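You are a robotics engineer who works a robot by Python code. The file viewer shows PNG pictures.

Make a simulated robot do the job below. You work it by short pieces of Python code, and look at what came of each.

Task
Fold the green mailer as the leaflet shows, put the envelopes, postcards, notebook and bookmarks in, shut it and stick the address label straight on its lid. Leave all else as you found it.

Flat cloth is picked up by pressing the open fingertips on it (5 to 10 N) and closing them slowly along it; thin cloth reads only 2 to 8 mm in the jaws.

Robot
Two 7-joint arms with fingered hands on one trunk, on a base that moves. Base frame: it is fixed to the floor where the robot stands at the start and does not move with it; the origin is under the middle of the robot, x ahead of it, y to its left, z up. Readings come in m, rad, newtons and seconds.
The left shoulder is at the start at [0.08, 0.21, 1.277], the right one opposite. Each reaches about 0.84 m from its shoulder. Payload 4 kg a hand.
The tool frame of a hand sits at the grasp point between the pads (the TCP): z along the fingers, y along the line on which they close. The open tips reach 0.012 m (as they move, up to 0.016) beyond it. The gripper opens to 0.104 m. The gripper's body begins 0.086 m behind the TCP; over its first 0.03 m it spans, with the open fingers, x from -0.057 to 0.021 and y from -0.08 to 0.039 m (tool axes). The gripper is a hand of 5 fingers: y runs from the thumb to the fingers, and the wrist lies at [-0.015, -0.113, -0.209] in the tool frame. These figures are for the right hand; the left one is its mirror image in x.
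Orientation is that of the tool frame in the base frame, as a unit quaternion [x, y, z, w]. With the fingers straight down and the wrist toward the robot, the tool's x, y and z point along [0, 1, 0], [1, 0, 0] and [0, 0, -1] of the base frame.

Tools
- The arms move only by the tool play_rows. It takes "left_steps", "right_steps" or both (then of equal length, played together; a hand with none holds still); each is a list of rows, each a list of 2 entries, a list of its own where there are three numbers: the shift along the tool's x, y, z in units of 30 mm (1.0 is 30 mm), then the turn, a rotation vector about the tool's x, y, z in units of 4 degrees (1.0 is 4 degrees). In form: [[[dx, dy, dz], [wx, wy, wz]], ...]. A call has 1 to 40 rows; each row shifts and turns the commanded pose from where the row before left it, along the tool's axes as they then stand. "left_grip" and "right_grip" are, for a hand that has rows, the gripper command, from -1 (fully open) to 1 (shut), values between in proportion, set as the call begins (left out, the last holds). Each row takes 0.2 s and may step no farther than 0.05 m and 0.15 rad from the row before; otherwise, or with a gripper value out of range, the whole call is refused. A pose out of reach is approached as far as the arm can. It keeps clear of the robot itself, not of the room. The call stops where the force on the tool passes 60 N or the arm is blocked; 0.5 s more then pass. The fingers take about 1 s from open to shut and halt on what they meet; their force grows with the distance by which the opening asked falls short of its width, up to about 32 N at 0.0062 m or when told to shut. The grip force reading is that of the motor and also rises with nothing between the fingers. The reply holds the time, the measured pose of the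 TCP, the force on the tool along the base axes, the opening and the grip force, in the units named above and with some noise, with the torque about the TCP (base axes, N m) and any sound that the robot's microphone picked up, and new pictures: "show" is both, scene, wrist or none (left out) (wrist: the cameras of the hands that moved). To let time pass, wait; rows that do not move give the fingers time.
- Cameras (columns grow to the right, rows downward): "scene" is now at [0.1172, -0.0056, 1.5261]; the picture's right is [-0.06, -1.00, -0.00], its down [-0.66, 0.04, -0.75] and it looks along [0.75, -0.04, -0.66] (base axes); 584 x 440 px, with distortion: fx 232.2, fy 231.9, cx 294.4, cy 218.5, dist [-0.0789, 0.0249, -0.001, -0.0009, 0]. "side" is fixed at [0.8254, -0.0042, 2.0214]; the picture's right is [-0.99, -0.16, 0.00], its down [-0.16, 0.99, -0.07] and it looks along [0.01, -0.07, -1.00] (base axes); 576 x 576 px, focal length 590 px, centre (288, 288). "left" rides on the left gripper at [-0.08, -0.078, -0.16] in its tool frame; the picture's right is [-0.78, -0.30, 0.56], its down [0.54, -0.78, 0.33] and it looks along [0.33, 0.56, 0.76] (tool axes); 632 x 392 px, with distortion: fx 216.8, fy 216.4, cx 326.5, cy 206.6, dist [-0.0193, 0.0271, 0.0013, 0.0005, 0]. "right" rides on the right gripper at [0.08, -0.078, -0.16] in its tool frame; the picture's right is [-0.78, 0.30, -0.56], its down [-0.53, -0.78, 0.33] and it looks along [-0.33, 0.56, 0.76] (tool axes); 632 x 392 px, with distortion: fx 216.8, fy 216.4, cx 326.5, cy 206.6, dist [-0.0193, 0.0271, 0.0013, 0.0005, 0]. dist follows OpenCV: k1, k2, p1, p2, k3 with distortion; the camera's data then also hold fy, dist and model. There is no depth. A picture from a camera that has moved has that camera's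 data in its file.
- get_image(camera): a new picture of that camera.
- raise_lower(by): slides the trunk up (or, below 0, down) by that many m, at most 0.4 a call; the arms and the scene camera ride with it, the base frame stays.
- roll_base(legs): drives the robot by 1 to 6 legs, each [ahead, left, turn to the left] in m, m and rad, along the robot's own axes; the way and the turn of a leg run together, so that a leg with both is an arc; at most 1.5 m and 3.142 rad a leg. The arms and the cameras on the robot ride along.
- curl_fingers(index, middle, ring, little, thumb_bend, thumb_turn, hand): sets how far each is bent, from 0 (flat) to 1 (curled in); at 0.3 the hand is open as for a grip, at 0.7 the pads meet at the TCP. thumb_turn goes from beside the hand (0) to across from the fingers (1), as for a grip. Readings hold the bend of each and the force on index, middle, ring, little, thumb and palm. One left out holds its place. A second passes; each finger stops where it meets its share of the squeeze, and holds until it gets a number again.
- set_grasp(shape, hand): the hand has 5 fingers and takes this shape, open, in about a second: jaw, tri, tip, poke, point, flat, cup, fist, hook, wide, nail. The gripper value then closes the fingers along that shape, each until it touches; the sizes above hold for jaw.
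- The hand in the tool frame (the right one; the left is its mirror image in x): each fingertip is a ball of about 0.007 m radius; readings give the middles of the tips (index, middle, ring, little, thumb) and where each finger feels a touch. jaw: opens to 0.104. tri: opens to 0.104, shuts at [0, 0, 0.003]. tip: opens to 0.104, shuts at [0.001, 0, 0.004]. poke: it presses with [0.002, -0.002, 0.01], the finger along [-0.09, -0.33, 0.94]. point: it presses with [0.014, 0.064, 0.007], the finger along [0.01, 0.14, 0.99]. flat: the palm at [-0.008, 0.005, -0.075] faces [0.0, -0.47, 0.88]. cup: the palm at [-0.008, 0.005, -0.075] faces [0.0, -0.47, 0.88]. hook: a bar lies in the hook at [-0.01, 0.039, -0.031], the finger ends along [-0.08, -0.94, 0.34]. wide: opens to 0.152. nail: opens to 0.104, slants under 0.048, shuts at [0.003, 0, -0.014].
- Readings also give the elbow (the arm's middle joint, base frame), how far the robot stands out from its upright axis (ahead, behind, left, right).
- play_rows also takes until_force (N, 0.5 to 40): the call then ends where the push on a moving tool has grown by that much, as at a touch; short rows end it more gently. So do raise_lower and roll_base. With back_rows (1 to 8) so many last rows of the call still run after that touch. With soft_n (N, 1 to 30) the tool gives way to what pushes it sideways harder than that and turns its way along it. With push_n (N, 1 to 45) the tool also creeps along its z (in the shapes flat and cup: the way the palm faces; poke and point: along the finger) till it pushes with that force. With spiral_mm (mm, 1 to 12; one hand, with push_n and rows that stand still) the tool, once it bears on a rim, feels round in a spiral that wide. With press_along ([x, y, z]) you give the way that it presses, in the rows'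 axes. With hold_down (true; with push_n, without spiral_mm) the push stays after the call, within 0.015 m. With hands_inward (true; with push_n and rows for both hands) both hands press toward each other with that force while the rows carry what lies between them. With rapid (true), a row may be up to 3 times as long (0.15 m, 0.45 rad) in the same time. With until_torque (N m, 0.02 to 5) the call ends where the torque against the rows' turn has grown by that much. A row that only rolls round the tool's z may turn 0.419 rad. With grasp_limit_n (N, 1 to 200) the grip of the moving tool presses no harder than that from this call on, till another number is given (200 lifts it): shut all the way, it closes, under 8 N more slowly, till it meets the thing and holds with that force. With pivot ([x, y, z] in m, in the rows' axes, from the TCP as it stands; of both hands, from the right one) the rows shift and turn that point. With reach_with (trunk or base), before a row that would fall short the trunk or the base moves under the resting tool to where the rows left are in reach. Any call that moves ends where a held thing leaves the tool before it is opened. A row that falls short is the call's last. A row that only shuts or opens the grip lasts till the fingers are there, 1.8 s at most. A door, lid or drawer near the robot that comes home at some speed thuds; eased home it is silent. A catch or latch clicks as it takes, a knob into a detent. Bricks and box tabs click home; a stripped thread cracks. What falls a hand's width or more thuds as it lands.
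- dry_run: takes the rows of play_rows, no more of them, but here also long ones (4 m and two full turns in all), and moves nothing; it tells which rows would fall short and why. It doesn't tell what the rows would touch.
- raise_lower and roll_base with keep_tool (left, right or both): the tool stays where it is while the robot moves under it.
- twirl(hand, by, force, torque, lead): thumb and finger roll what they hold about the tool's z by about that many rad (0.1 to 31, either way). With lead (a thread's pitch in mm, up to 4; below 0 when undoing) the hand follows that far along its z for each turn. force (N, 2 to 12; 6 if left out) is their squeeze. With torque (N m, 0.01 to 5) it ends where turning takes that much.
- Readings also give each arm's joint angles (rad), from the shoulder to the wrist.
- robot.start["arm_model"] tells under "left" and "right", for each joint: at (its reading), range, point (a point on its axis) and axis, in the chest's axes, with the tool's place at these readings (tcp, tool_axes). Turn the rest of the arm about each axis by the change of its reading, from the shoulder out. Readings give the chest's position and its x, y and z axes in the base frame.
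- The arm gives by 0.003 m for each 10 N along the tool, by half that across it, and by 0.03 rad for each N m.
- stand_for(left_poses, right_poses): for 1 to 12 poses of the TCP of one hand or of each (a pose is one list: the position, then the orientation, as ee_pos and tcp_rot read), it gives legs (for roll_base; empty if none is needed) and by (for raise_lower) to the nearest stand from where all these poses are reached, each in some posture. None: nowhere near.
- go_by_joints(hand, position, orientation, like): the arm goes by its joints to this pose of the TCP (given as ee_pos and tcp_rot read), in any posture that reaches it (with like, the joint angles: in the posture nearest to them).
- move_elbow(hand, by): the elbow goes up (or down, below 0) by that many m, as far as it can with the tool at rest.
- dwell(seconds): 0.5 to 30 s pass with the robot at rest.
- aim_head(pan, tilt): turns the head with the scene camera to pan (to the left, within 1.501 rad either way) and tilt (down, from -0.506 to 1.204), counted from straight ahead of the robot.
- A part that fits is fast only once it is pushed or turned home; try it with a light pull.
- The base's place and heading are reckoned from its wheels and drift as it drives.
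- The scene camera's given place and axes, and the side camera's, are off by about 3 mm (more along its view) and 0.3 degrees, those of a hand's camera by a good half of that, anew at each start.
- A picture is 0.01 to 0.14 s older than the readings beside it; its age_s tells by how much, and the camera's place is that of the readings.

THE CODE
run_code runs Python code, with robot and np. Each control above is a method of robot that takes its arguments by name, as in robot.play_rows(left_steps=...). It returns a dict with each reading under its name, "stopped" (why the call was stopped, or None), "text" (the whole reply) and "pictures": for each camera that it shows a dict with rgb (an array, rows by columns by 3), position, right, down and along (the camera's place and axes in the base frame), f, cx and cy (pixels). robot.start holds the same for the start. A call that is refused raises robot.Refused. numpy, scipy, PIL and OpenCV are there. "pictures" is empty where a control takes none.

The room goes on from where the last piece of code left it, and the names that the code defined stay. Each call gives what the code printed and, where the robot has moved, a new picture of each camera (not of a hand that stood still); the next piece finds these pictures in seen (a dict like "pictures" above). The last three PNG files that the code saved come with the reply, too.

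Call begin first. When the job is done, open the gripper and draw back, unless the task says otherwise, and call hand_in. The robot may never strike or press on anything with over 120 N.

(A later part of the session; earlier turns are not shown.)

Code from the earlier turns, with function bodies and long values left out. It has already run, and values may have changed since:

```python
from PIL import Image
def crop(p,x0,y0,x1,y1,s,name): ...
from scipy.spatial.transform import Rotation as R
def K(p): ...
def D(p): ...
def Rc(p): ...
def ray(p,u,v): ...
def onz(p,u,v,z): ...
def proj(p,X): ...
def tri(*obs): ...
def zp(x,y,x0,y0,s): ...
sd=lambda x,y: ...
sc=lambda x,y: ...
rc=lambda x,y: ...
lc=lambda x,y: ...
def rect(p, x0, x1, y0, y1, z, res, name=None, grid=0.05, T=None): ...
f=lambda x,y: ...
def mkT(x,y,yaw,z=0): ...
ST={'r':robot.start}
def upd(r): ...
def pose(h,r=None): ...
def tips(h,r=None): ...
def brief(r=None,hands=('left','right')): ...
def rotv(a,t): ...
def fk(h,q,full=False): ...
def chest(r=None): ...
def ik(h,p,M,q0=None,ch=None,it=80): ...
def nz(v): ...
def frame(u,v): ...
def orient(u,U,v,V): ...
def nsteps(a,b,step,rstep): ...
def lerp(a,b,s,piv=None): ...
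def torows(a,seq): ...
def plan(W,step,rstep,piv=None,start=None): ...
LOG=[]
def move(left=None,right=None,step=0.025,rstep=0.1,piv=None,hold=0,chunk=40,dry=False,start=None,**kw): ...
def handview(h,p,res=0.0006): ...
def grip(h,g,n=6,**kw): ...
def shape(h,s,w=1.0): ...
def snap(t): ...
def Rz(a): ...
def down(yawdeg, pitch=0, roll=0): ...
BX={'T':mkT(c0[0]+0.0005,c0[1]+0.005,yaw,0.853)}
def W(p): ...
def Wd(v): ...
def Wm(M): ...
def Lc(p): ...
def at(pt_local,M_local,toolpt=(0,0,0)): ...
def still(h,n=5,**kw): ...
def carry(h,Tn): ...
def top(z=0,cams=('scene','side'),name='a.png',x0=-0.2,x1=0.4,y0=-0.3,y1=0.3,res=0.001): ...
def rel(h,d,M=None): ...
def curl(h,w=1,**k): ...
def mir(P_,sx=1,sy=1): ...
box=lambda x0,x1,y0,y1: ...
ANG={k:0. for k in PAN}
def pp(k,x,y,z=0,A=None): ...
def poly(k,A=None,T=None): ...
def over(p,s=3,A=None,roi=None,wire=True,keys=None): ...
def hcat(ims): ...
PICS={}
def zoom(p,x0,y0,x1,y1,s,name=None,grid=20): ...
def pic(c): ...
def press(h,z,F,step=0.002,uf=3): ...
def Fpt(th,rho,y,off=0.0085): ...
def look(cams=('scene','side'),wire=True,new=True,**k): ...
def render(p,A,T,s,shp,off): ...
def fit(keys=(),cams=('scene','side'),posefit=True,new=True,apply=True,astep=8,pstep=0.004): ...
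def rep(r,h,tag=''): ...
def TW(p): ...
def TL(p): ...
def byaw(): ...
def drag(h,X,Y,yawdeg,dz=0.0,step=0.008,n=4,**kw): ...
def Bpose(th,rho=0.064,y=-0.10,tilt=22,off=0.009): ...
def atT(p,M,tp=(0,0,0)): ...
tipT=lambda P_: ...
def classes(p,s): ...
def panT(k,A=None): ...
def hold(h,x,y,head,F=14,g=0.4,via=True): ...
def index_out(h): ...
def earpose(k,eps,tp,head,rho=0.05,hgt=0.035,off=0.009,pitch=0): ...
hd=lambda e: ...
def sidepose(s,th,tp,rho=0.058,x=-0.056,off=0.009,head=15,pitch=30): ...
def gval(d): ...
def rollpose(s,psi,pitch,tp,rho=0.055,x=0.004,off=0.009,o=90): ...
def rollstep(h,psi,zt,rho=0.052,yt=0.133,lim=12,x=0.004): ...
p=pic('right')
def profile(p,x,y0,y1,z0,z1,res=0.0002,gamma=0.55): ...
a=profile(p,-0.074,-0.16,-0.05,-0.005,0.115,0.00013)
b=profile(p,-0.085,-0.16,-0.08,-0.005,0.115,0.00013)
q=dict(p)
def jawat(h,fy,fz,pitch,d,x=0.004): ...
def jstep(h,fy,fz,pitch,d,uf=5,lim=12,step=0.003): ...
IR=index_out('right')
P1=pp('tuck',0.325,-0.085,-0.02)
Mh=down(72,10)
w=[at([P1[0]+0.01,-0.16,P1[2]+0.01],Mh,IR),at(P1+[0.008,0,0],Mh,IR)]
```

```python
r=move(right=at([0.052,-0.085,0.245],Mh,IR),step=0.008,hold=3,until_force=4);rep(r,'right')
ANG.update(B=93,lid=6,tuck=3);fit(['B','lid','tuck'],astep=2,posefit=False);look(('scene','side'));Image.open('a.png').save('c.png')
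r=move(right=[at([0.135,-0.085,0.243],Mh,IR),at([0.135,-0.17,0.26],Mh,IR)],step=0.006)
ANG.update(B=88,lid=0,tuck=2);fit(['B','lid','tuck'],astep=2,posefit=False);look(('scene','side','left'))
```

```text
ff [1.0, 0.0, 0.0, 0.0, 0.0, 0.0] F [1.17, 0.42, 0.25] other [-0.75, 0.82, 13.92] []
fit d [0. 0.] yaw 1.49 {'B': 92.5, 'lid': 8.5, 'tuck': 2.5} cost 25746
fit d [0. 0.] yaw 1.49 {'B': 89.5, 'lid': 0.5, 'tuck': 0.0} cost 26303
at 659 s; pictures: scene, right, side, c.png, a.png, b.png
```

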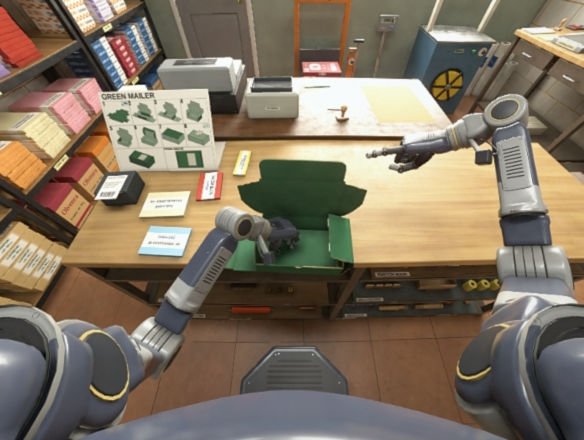

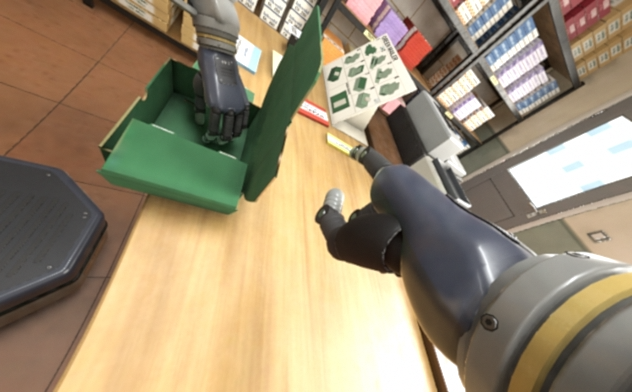

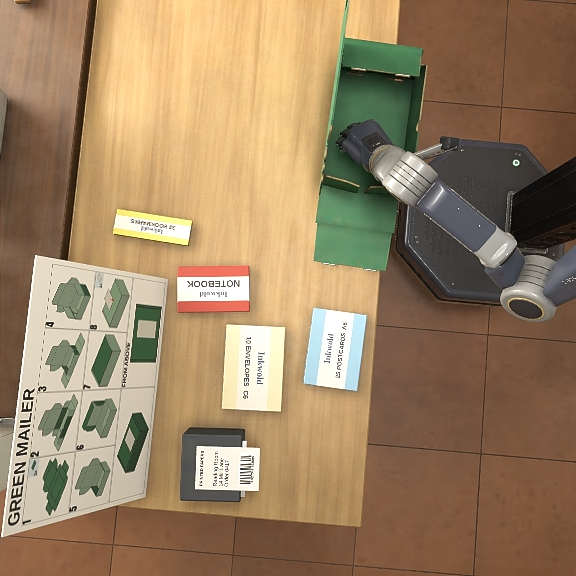

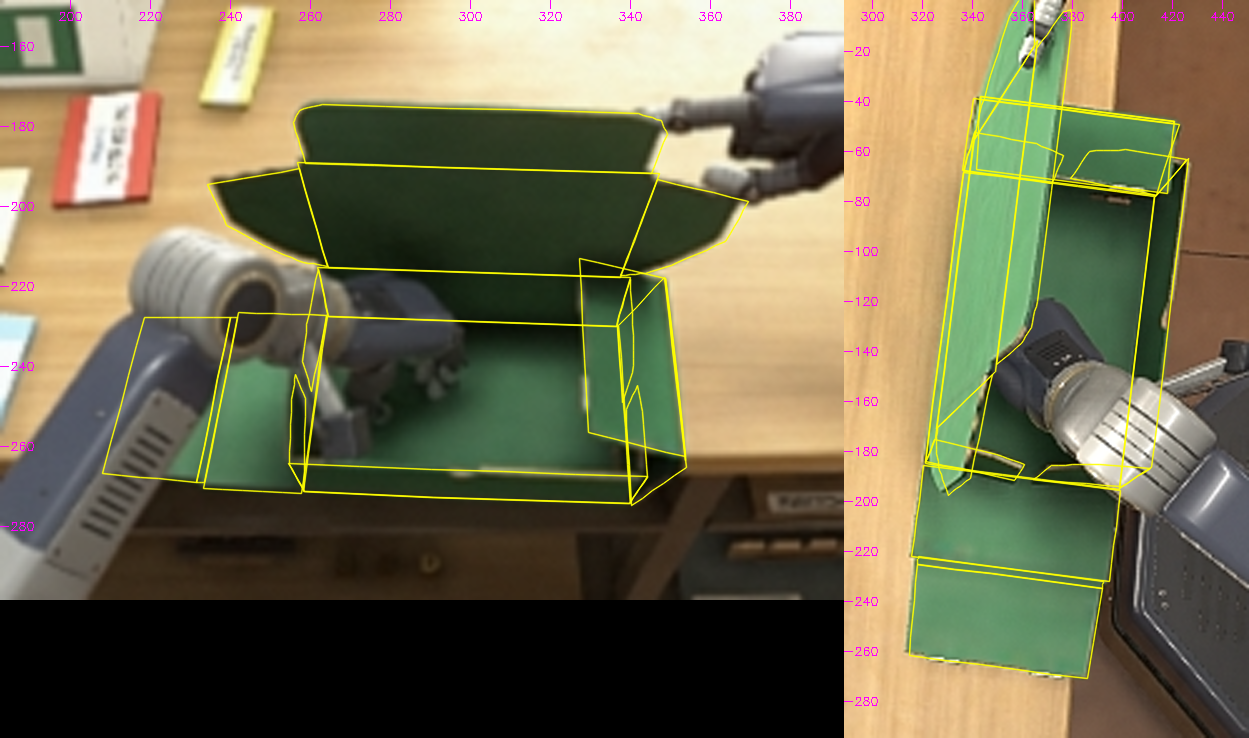

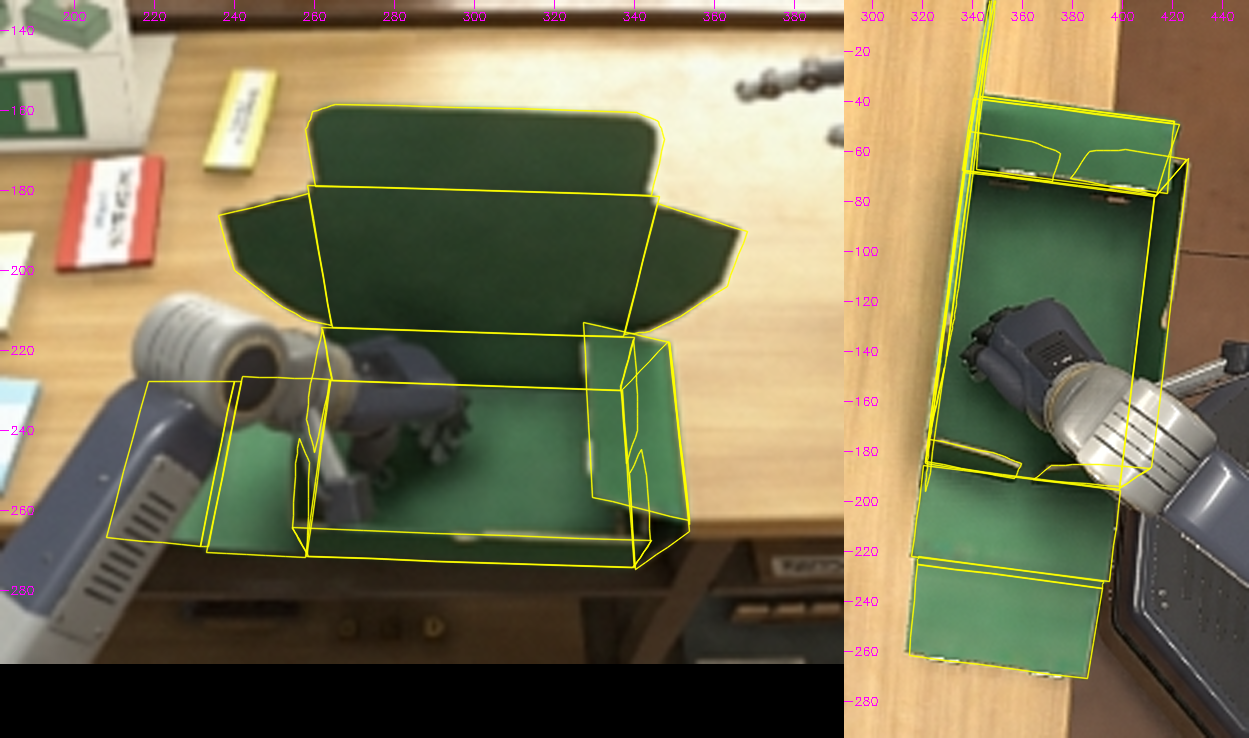

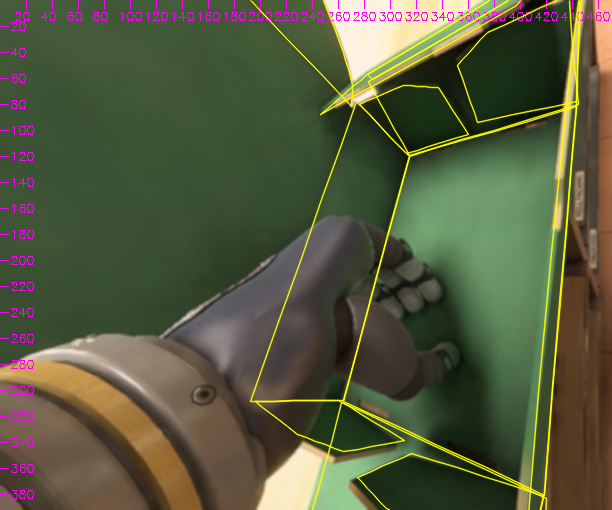

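```python
Mf=down(25,5)
move(right=[at([0.0,-0.2,0.22],down(55,5),IR),at([-0.12,-0.11,0.13],Mf,IR),at([-0.11,-0.09,0.056],Mf,IR)],piv={'right':IR})
for x in (-0.092,-0.087,-0.083,-0.080):
    r=move(right=at([x,-0.085,0.056],Mf,IR),step=0.003,hold=3);rep(r,'right',x);print(Lc(tips('right'))[0])
    if r['right_finger forces'][0]>1.5:break
r=move(right=[at([-0.11,-0.09,0.058],Mf,IR),at([-0.12,-0.13,0.12],Mf,IR),at([-0.02,-0.22,0.15],down(60,5),IR)],step=0.012,piv={'right':IR})
shape('right','jaw',0.5);grip('right',gval(0.074),4)
ANG['F']=89;look(('scene','side','left'))
```

```text
err right [ 0.0231 -0.0463  0.092 ] 0.106
  err right [0.0017 0.0001 0.0027] 0.018
-0.092 ff [5.5, 0.1, 0.1, 0.0, 0.1, 0.1] F [-1.11, -2.17, 6.43] other [0.9, -1.24, 14.33] []
[-0.0818 -0.0809  0.0766]
  err right [-0.1414  0.1265 -0.0346] 0.607
at 678 s; pictures: scene, right, side, a.png, b.png
```

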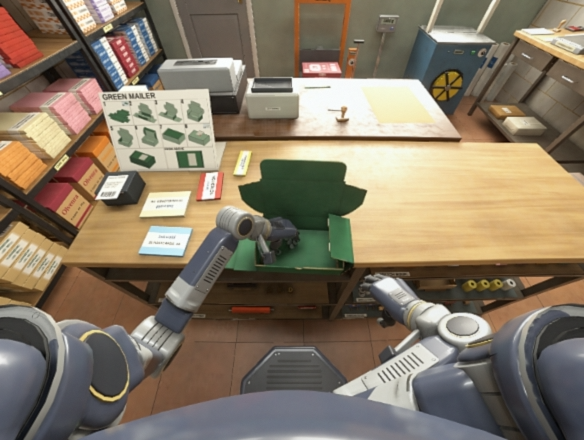

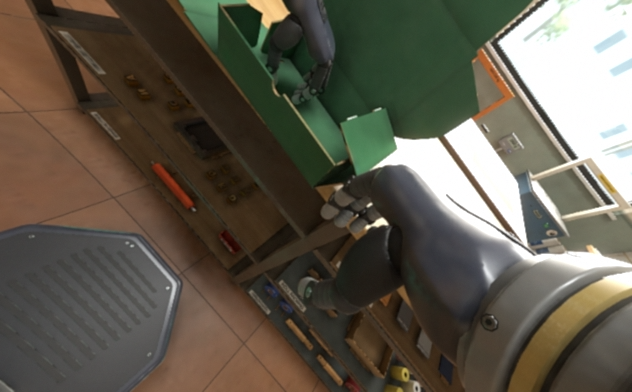

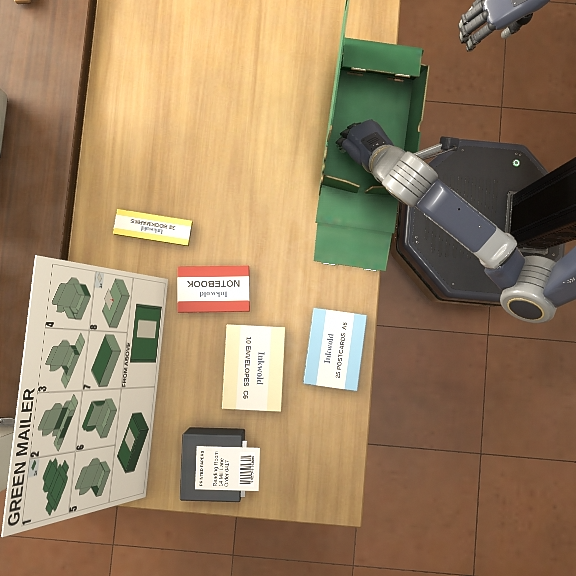

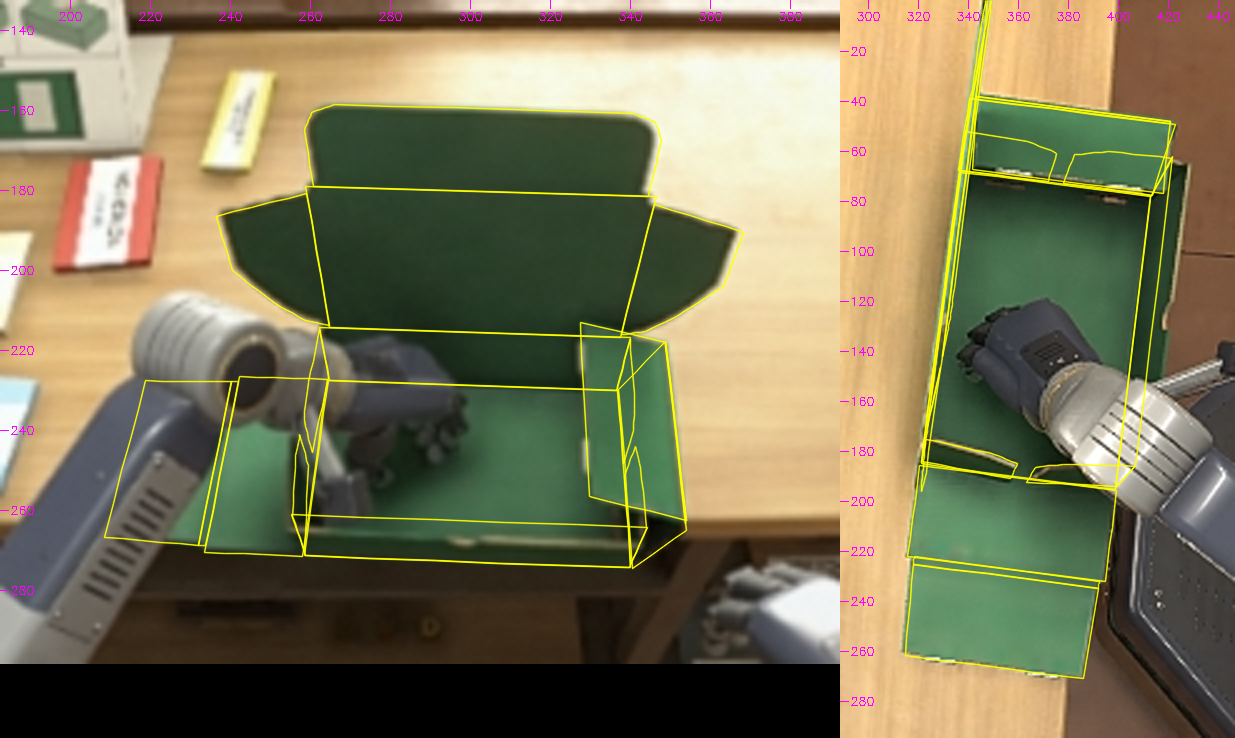

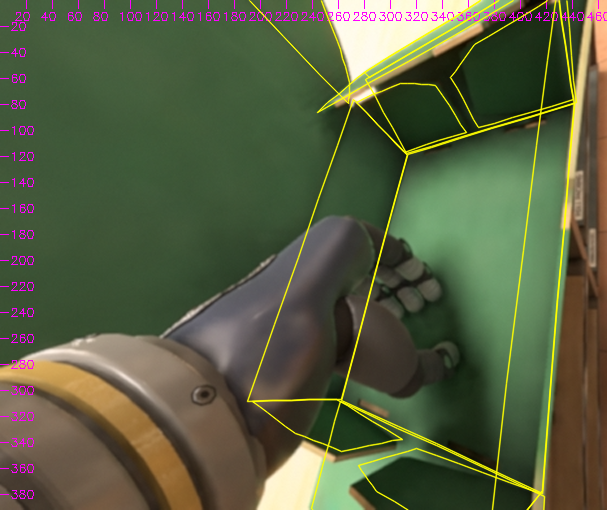

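```python
for r in LOG[-3:]:
    print([l for l in r['text'].split('\n') if l.split(':')[0] not in robot.start],r['right_joint angles'])
class Short(Exception): pass
_move=move
def move(left=None,right=None,tol=0.02,**kw):
    r=_move(left=left,right=right,**kw)
    if kw.get('dry') or r['stopped']: return r
    for h,w in (('left',left),('right',right)):
        if w is None: continue
        t=w[-1] if isinstance(w,list) else w;p,M=pose(h)
        if np.linalg.norm(p-t[0])>tol or R.from_matrix(M.T@t[1]).magnitude()>0.12:
            brief();raise Short(h)
    return r
brief();print(TL(ST['r']['right_elbow']))
```

```text
['left_still pressing with: 14', 'left_touch: [[-0.0096, 0.0244, 0.0118], -, -, -, [-0.0051, -0.0275, 0.0122]]', "right hand out of reach, approached as far as the arm can: row 15 (row 15: the arm would meet the robot's body; short by 0.025 m and 0.052 rad)", "right joints allow a turn about the tool's z of: [0.0, -0.175]"] [1.379, -0.527, -0.557, 2.52, 0.482, -1.881, -1.22]
['left_mean force: [0.9, -1.24, 14.33]', 'left_still pressing with: 14', 'left_touch: [[-0.0103, 0.0239, 0.0119], -, -, -, [-0.0036, -0.0274, 0.0117]]', 'right_mean force: [-1.11, -2.17, 6.43]', 'right_touch: [[0.0122, 0.1033, -0.0296], -, -, -, -]', "right joints allow a turn about the tool's z of: [0.175, -0.349]"] [1.274, -0.984, -0.414, 2.314, 0.417, -1.299, -1.543]
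['left_still pressing with: 14', 'left_touch: [[-0.01, 0.0233, 0.0124], -, -, -, [-0.0041, -0.0271, 0.0123]]', "right hand out of reach, approached as far as the arm can: row 9 (row 9: the arm would meet the robot's body; short by 0.007 m and 0.0 rad)", "right joints allow a turn about the tool's z of: [0.0, -0.524]"] [1.337, -0.857, -0.346, 2.517, 0.454, -1.637, -1.471]
t 677.5 stopped: None base [0.2788, -0.4307, 0.066] chest z 1.2805
  left pos [0.7257, -0.3753, 0.8752] F [-0.6, 0.0, 15.7] ff [0.6, 0.1, 0.1, 0.1, 14.4, 0.1] w 0.0322 q [0.602, 0.38, -1.08, 1.627, 0.639, -1.223, -0.489]
  right pos [0.5396, -0.6031, 0.9492] F [-0.1, -0.8, -0.3] ff [0.0, 0.0, 0.0, 0.0, 0.0, 0.1] w 0.0575 q [1.339, -0.848, -0.339, 2.512, 0.461, -1.642, -1.473]
  >> left_mean force: [0.18, -0.79, 13.6]
  >> left_still pressing with: 14
  >> left_touch: [[-0.0097, 0.0239, 0.0118], -, -, -, [-0.0041, -0.027, 0.0126]]
  >> right_mean force: [0.08, 0.03, 0.03]
  >> right joints allow a turn about the tool's z of: [0.0, -0.524]
[-0.3824  0.0423  0.2352]
at 678 s; pictures: none, as the robot has not moved
```

```python
w=[rel('right',Wd([0.03,-0.06,0.0])),at([-0.08,-0.30,0.11],down(40,5)),at([-0.05,-0.28,0.13],down(60,0))]
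move(right=w,dry=True)
r=move(right=w);brief(hands=['right']);print(TL(r['right_elbow']))
IR=index_out('right')
Mf=down(62,-5)
w=[at([-0.11,-0.17,0.12],Mf,IR),at([-0.115,-0.095,0.058],Mf,IR),at([-0.085,-0.085,0.056],Mf,IR)]
move(right=w,dry=True);
```

```text
every row is in reach
right fingertips at the last pose, as now bent (base frame): [[0.697, -0.671, 0.988], [0.712, -0.679, 0.988], [0.728, -0.687, 0.991], [0.739, -0.695, 1.002], [0.668, -0.738, 0.989]]
t 680.4 stopped: None base [0.2788, -0.4307, 0.066] chest z 1.2787
  right pos [0.6847, -0.7074, 0.9921] F [-0.6, -0.3, 0.2] ff [0.0, 0.1, 0.1, 0.1, 0.0, 0.0] w 0.0576 q [1.265, 0.539, -0.796, 1.85, 1.112, -1.892, -0.967]
  >> left_still pressing with: 14
  >> left_touch: [[-0.009, 0.0237, 0.0122], -, -, -, [-0.0034, -0.0271, 0.0114]]
  >> right joints allow a turn about the tool's z of: [2.094, -2.793]
[-0.2956 -0.3234  0.1515]
[[0.0091, 0.0676, -0.0015], [-0.0104, -0.007, -0.0567], [-0.0252, -0.0098, -0.0637], [-0.0375, -0.0097, -0.0669], [0.0185, 0.0298, -0.0273]]
every row is in reach
right fingertips at the last pose, as now bent (base frame): [[0.647, -0.51, 0.918], [0.634, -0.58, 0.98], [0.646, -0.589, 0.986], [0.657, -0.594, 0.99], [0.624, -0.537, 0.947]]
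at 685 s; pictures: scene, right, side
```

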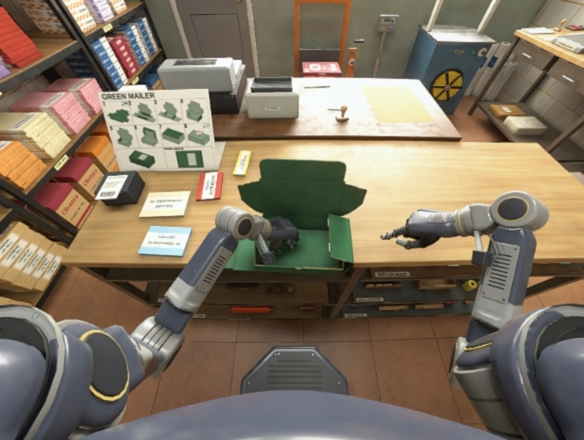

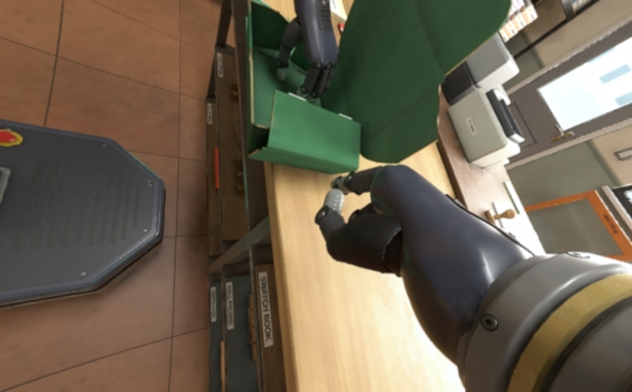

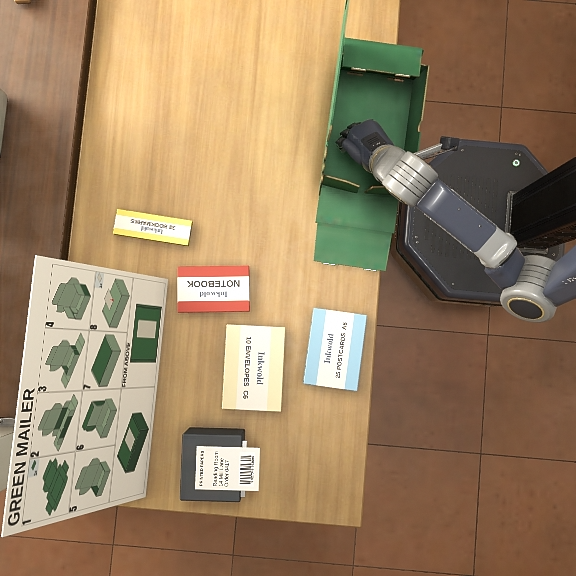

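```python
def index_out(h):
    if ST['r'][h+'_shape']!='point': shape(h,'point',1.0)
    for i in range(4):
        r=curl(h,w=0.5,index=0.0)
        if r[h+'_fingertips'][0][1]>0.093:break
    print(r[h+'_fingertips']);return np.array(r[h+'_fingertips'][0])
IR=index_out('right')
Mf=down(38,15)
w=[at([-0.08,-0.22,0.09],down(55,10),IR),at([-0.11,-0.16,0.06],Mf,IR),at([-0.11,-0.07,0.056],Mf,IR),at([-0.085,-0.07,0.056],Mf,IR)]
r=move(right=w,dry=True,piv={'right':IR})
def reach(**k):
    t=_move(dry=True,**k)['text'];return t.startswith('every row is in reach')
if r['text'].startswith('every'):
    move(right=w[:3],piv={'right':IR});brief(hands=['right'])
    for x in (-0.093,-0.087,-0.083,-0.080):
        r=move(right=at([x,-0.07,0.056],Mf,IR),step=0.003,hold=3);rep(r,'right',x);print(Lc(tips('right'))[0])
        if r['right_finger forces'][0]>1.3:break
    r=move(right=w[2],step=0.006)
ANG['F']=89;look(('scene','side','left'))
```

```text
[[0.0108, 0.0943, -0.0214], [-0.0104, -0.007, -0.0567], [-0.0252, -0.0098, -0.0637], [-0.0375, -0.0097, -0.0669], [0.0186, 0.0306, -0.0263]]
every row is in reach
right fingertips at the last pose, as now bent (base frame): [[0.645, -0.497, 0.917], [0.576, -0.581, 0.925], [0.582, -0.595, 0.93], [0.589, -0.605, 0.934], [0.592, -0.531, 0.905]]
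t 697.2 stopped: None base [0.2788, -0.4307, 0.066] chest z 1.2789
  right pos [0.5629, -0.5598, 0.873] F [-0.4, -0.6, -0.3] ff [0.0, 0.0, 0.0, 0.0, 0.1, 0.0] w 0.0481 q [1.381, -0.836, -0.276, 2.162, 0.679, -1.587, -1.866]
  >> left_still pressing with: 14
  >> left_touch: [[-0.0082, 0.0225, 0.0122], -, -, -, [-0.004, -0.0267, 0.0114]]
  >> right joints allow a turn about the tool's z of: [0.524, -1.222]
-0.093 ff [0.0, 0.1, 0.0, 0.1, 0.0, 0.0] F [0.25, -0.16, -0.06] other [-0.58, -0.07, 13.13] []
[-0.0957 -0.0724  0.054 ]
-0.087 ff [0.7, 0.0, 0.0, 0.0, 0.0, 0.0] F [-0.17, 0.07, 0.0] other [0.0, -1.0, 13.57] []
[-0.0903 -0.0692  0.0536]
-0.083 ff [4.3, 0.1, 0.1, 0.1, 0.0, 0.0] F [-3.48, -0.24, 0.59] other [1.17, -0.19, 13.38] []
[-0.0844 -0.0697  0.0562]
  err right [0.0029 0.0012 0.0011] 0.009
at 703 s; pictures: scene, right, side, a.png, b.png
```

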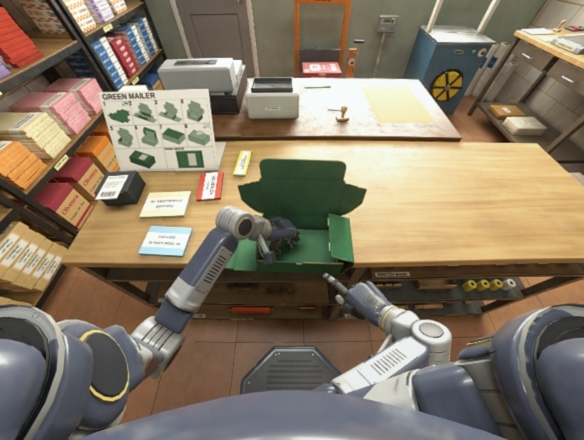

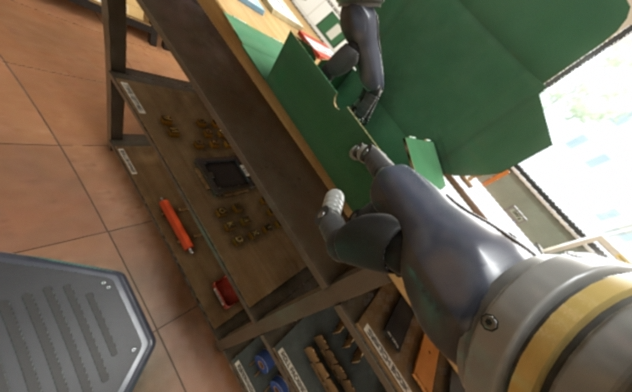

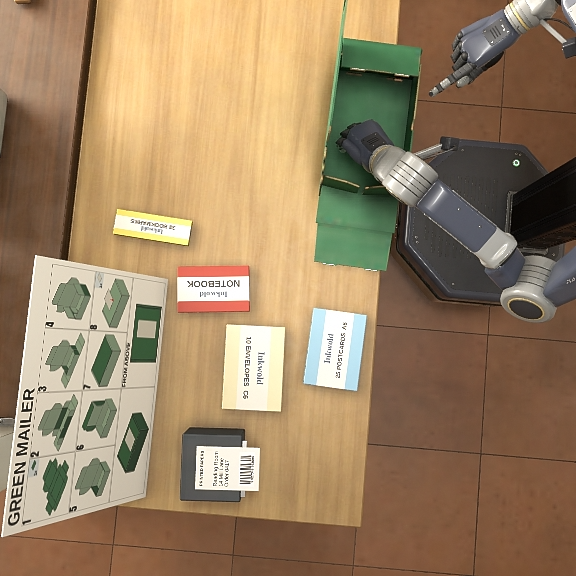

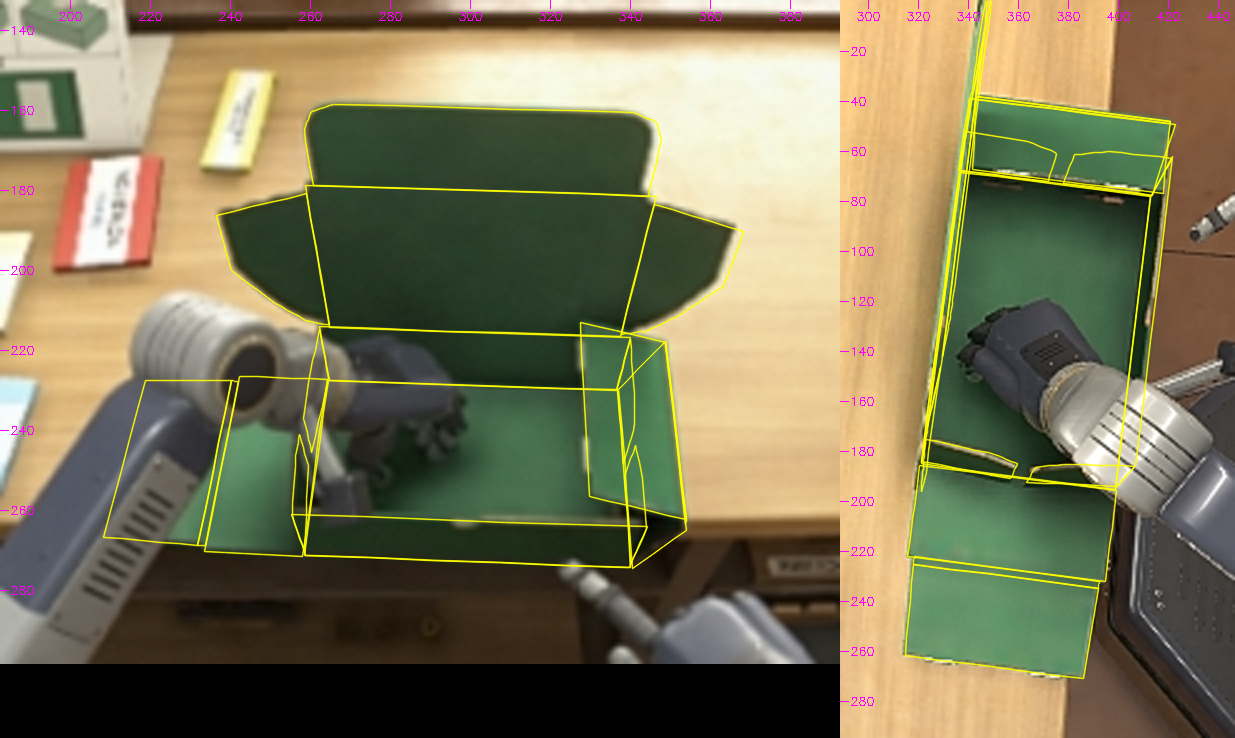

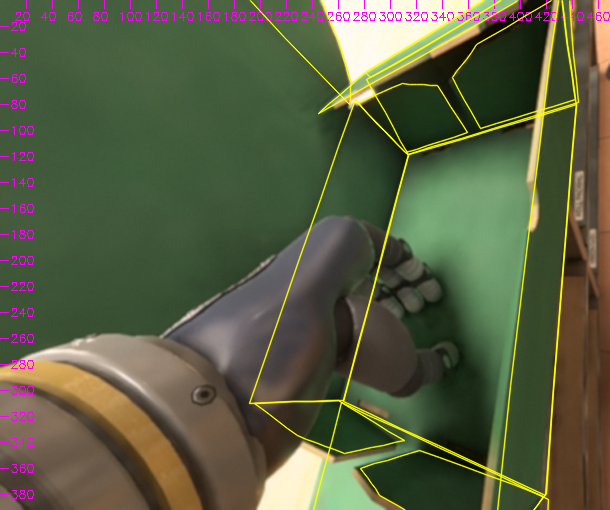

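```python
ANG['F']=90
move(right=[w[1],at([-0.09,-0.23,0.08],down(50,10),IR),at([-0.04,-0.25,0.13],down(60,5),IR)],piv={'right':IR})
move(right=at([-0.04,-0.26,0.15],down(70,10)))
shape('right','jaw',1.0);grip('right',gval(0.074),6);print(ST['r']['right_fingertips'])
move(right=[jawat('right',0.13,0.15,20,0.074),jawat('right',0.095,0.135,20,0.074),jawat('right',0.095,0.106,20,0.074)])
move(right=jawat('right',0.075,0.097,22,0.074),step=0.005)
for fy,fz,pi in ((0.063,0.092,22),(0.061,0.082,18),(0.060,0.073,15),(0.060,0.064,12)):
    r=jstep('right',fy,fz,pi,0.074)
    if r['stopped']:break
ANG.update(oR=90,sR=50,iR=70);look(('scene','side','left','right'))
```

```text
err right [-0.0009  0.0008  0.003 ] 0.009
[[0.0052, 0.0359, 0.0035], [-0.0108, 0.0353, 0.004], [-0.0276, 0.0368, 0.0006], [-0.0418, 0.0387, -0.012], [-0.0003, -0.0362, 0.0035]]
  err right [ 0.0016  0.     -0.0065] 0.007
  err right [-0.0001 -0.      0.0036] 0.006
fy 0.063 fz 0.092 ff [0.0, 0.1, 0.0, 0.0, 0.6, 0.0] F [0.03, -0.77, 0.1] other [0.68, -0.33, 13.77] []
    [ 0.0032 -0.0648  0.0921 -0.0075 -0.1327  0.0653] [0.4, -0.6, -0.6]
fy 0.061 fz 0.082 ff [0.0, 0.2, 0.0, 0.1, 0.5, 0.0] F [0.31, -0.85, 0.46] other [0.65, -0.03, 13.5] []
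    [ 0.0048 -0.0601  0.0807 -0.0057 -0.1298  0.0583] [0.3, 0.5, -0.2]
fy 0.060 fz 0.073 ff [0.0, 0.3, 0.0, 0.0, 1.3, 0.0] F [0.42, -1.97, 1.48] other [1.17, 0.09, 13.85] []
    [ 0.0038 -0.0678  0.0725 -0.0073 -0.1283  0.0576] [-0.2, -1.3, 0.7]
fy 0.060 fz 0.064 ff [0.5, 0.3, 0.1, 0.0, 0.0, 0.1] F [-0.2, -0.15, 0.64] other [0.94, -0.17, 13.43] []
    [ 0.0034 -0.0581  0.0631 -0.0069 -0.133   0.0479] [0.6, -0.7, 0.3]
at 724 s; pictures: scene, right, side, a.png, b.png
```

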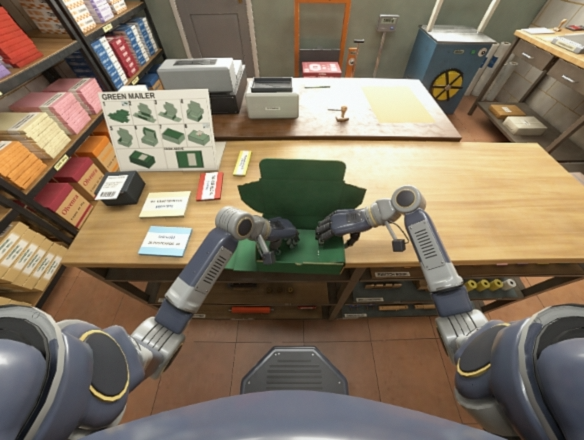

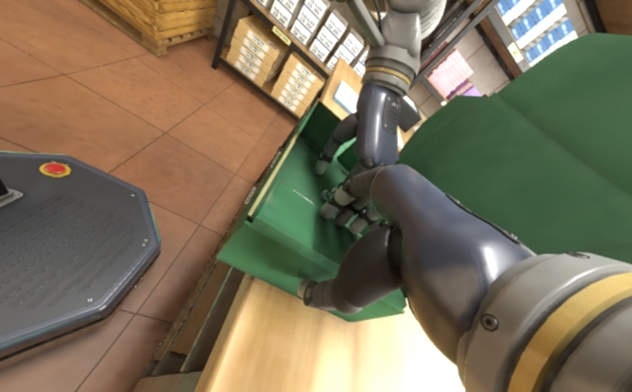

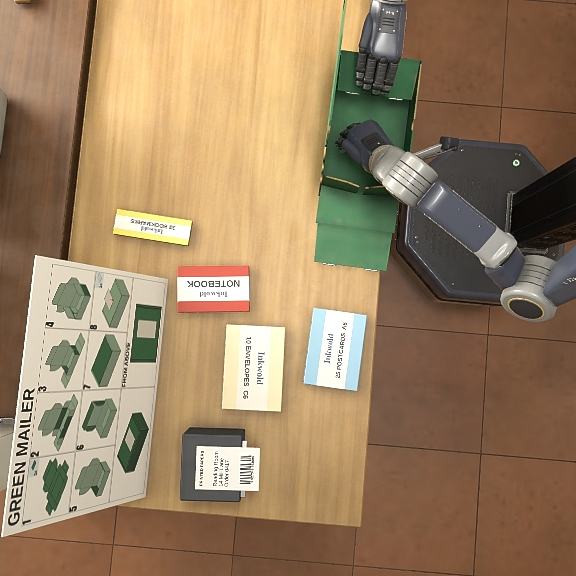

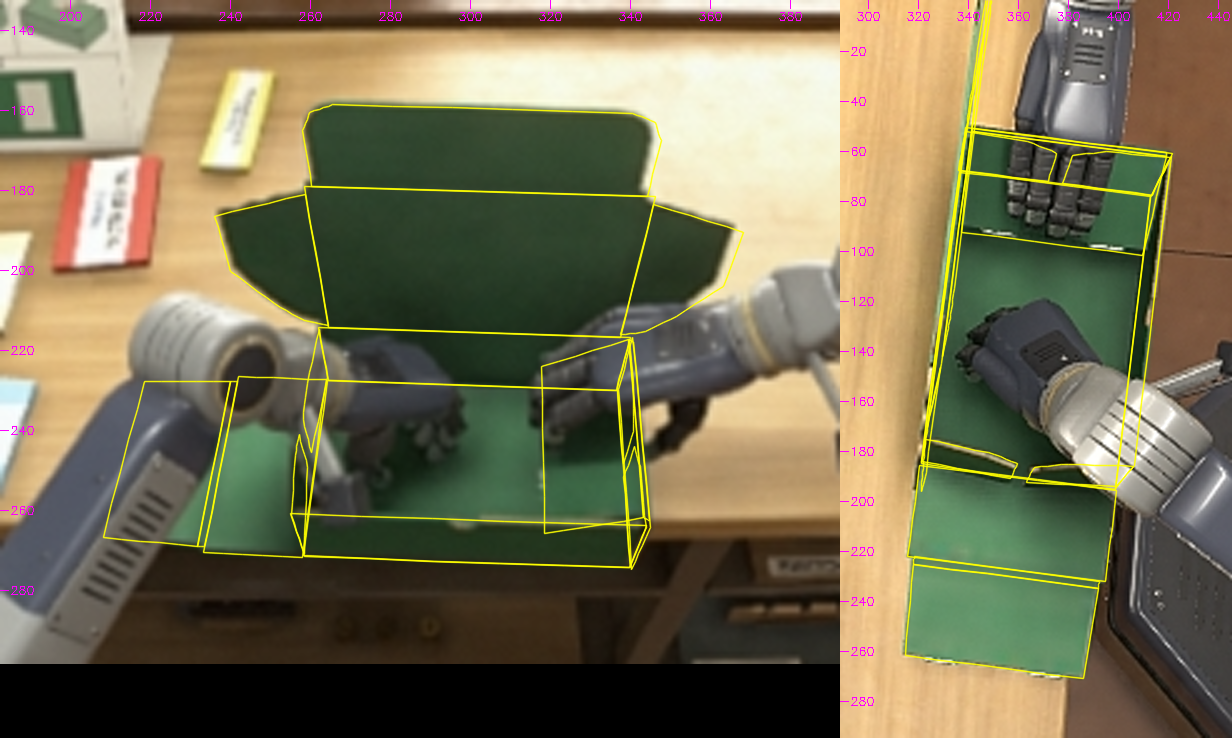

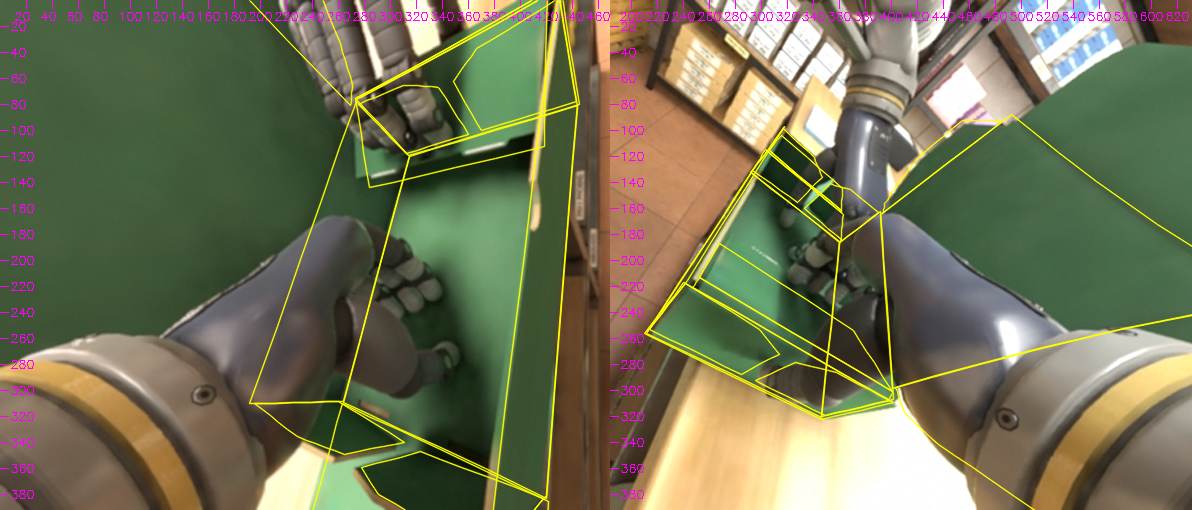

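```python
for fy,fz,pi,d in ((0.063,0.053,9,0.069),(0.068,0.043,6,0.063),(0.076,0.033,3,0.055),(0.087,0.025,0,0.044)):
    r=jstep('right',fy,fz,pi,d,uf=6)
    if r['stopped']:break
ANG.update(oR=90,sR=75,iR=85);look(('scene','side','left','right'))
zoom(PICS['left'],200,0,480,200,4,'c.png');
```

```text
fy 0.063 fz 0.053 ff [0.9, 0.0, 0.1, 0.0, 1.6, 0.0] F [-0.5, -0.83, 1.61] other [0.93, -0.2, 13.5] []
    [ 0.0049 -0.0659  0.0521 -0.006  -0.1276  0.0442] [0.2, -0.4, 1.2]
STOP stopped in row 5 (right hand): the held thing left the tool; the commanded pose is now the measured one
fy 0.068 fz 0.043 ff [0.0, 0.8, 0.0, 0.1, 0.0, 0.0] F [-0.15, -0.48, 1.38] other [0.19, 0.49, 14.1] []
    [ 0.0032 -0.0654  0.043  -0.0085 -0.1339  0.0368] [-0.5, -0.4, 1.2]
at 727 s; pictures: scene, right, side, a.png, b.png, c.png
```

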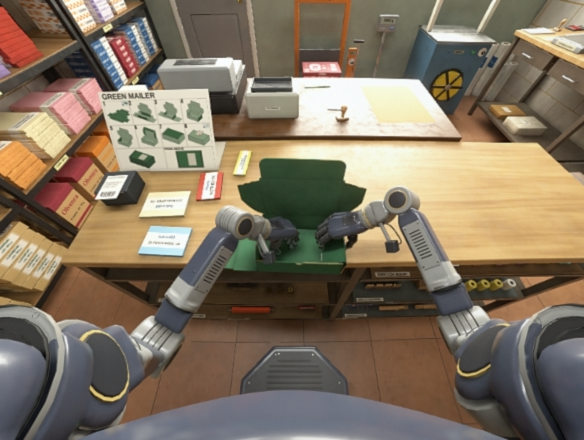

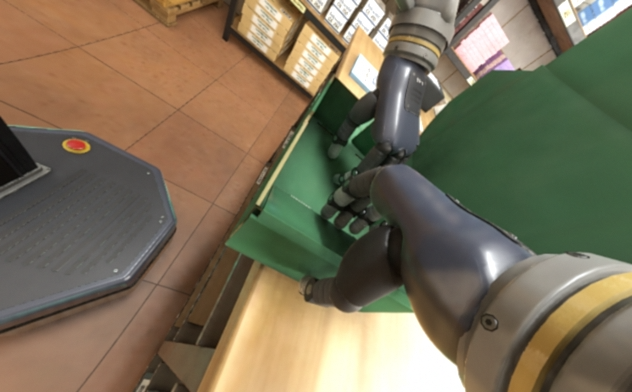

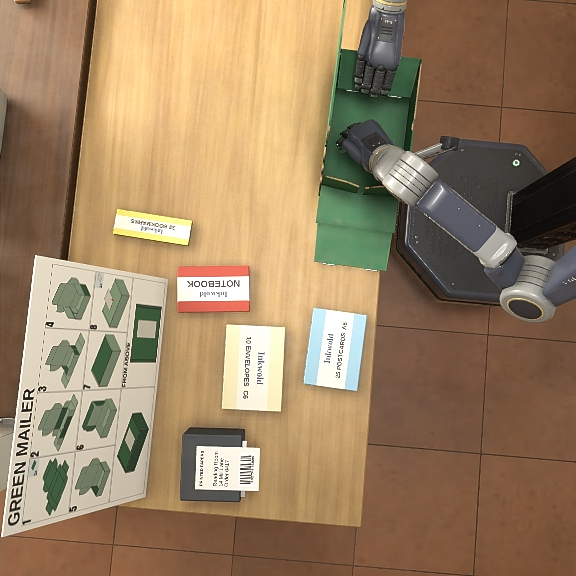

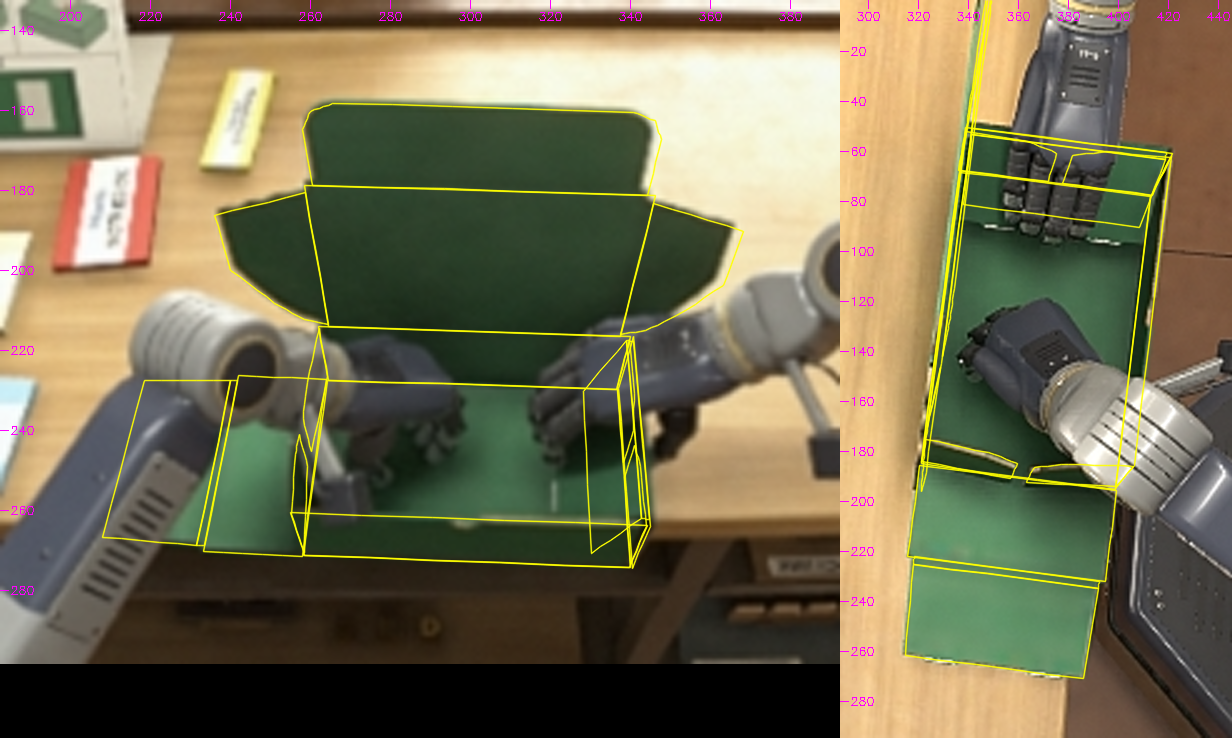

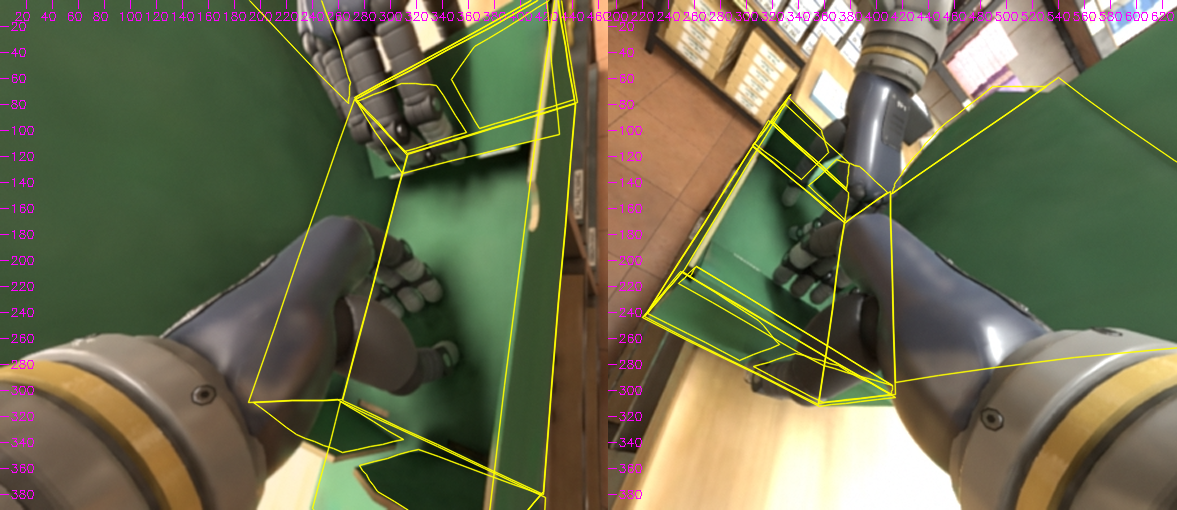

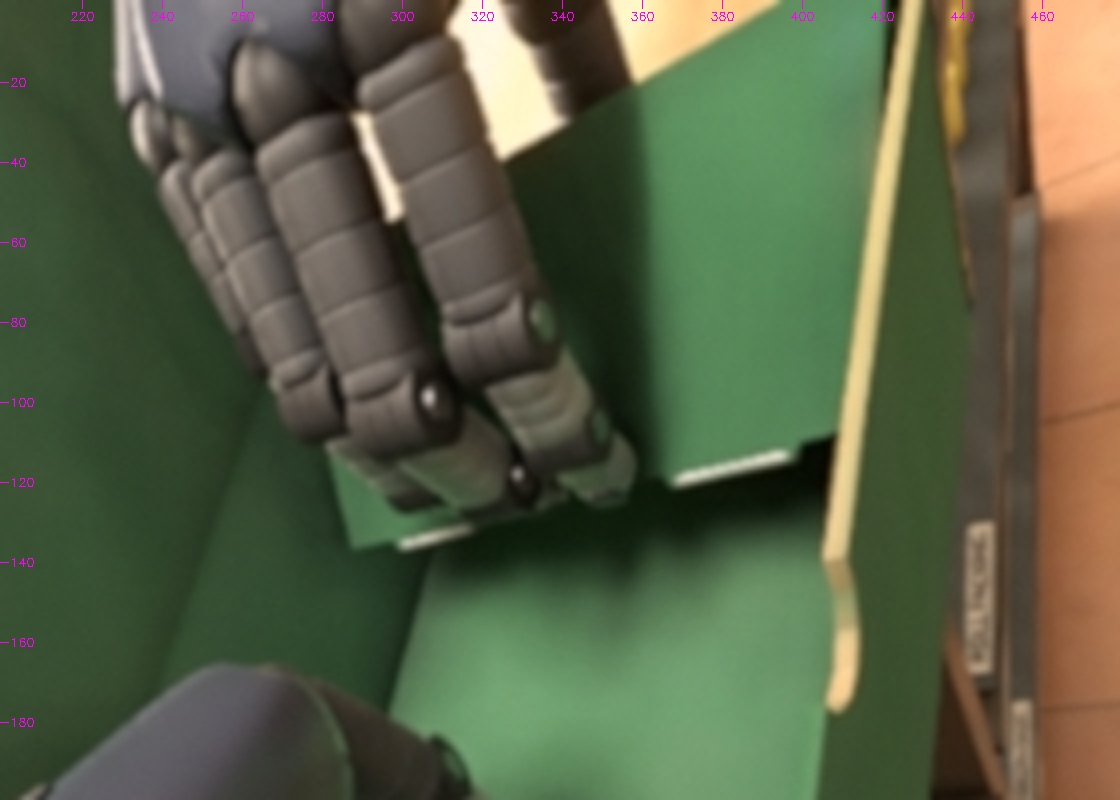

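```python
def jstep(h,fy,fz,pitch,d,uf=5,lim=12,step=0.003):
    kw={h:jawat(h,fy,fz,pitch,d)}
    if abs(ST.get('d'+h,0)-d)>0.001: kw[h+'_grip']=gval(d+0.001);ST['d'+h]=d
    r=move(**kw,step=step,rstep=0.04,hold=4,grasp_limit_n=lim,until_force=uf)
    if r['stopped'] and 'held thing' in r['stopped']:
        r=move(**kw,step=step,rstep=0.04,hold=4,grasp_limit_n=lim,until_force=uf)
    rep(r,h,'fy %.3f fz %.3f'%(fy,fz));print('   ',Lc(tips(h))[[1,4]].ravel(),r[h+'_ft_force']);return r
for fy,fz,pi,d in ((0.074,0.039,4,0.057),(0.082,0.031,2,0.049),(0.092,0.025,0,0.039)):
    r=jstep('right',fy,fz,pi,d,uf=6)
    if r['stopped']:break
ANG.update(oR=90,sR=80,iR=85);look(('scene','side','left','right'))
zoom(PICS['left'],200,0,480,200,4,'c.png');
```

```text
fy 0.074 fz 0.039 ff [0.8, 0.1, 0.3, 0.0, 2.5, 0.0] F [-0.1, -1.15, 0.57] other [0.02, 0.32, 13.55] []
    [ 0.0048 -0.0762  0.0394 -0.0062 -0.1273  0.0365] [-1.0, -1.8, 0.7]
fy 0.082 fz 0.031 ff [0.5, 0.0, 1.0, 0.1, 0.7, 0.1] F [0.18, -0.85, 1.95] other [-0.54, 0.03, 14.34] []
    [ 0.0038 -0.0828  0.0331 -0.0067 -0.1286  0.031 ] [-1.0, 0.5, 1.6]
fy 0.092 fz 0.025 ff [0.7, 0.2, 0.6, 0.0, 0.4, 0.1] F [0.14, -0.68, 1.89] other [0.2, -0.62, 13.7] []
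    [ 0.0027 -0.0943  0.0244 -0.0081 -0.1286  0.0265] [-0.6, 0.7, 1.0]
at 733 s; pictures: scene, right, side, a.png, b.png, c.png
```

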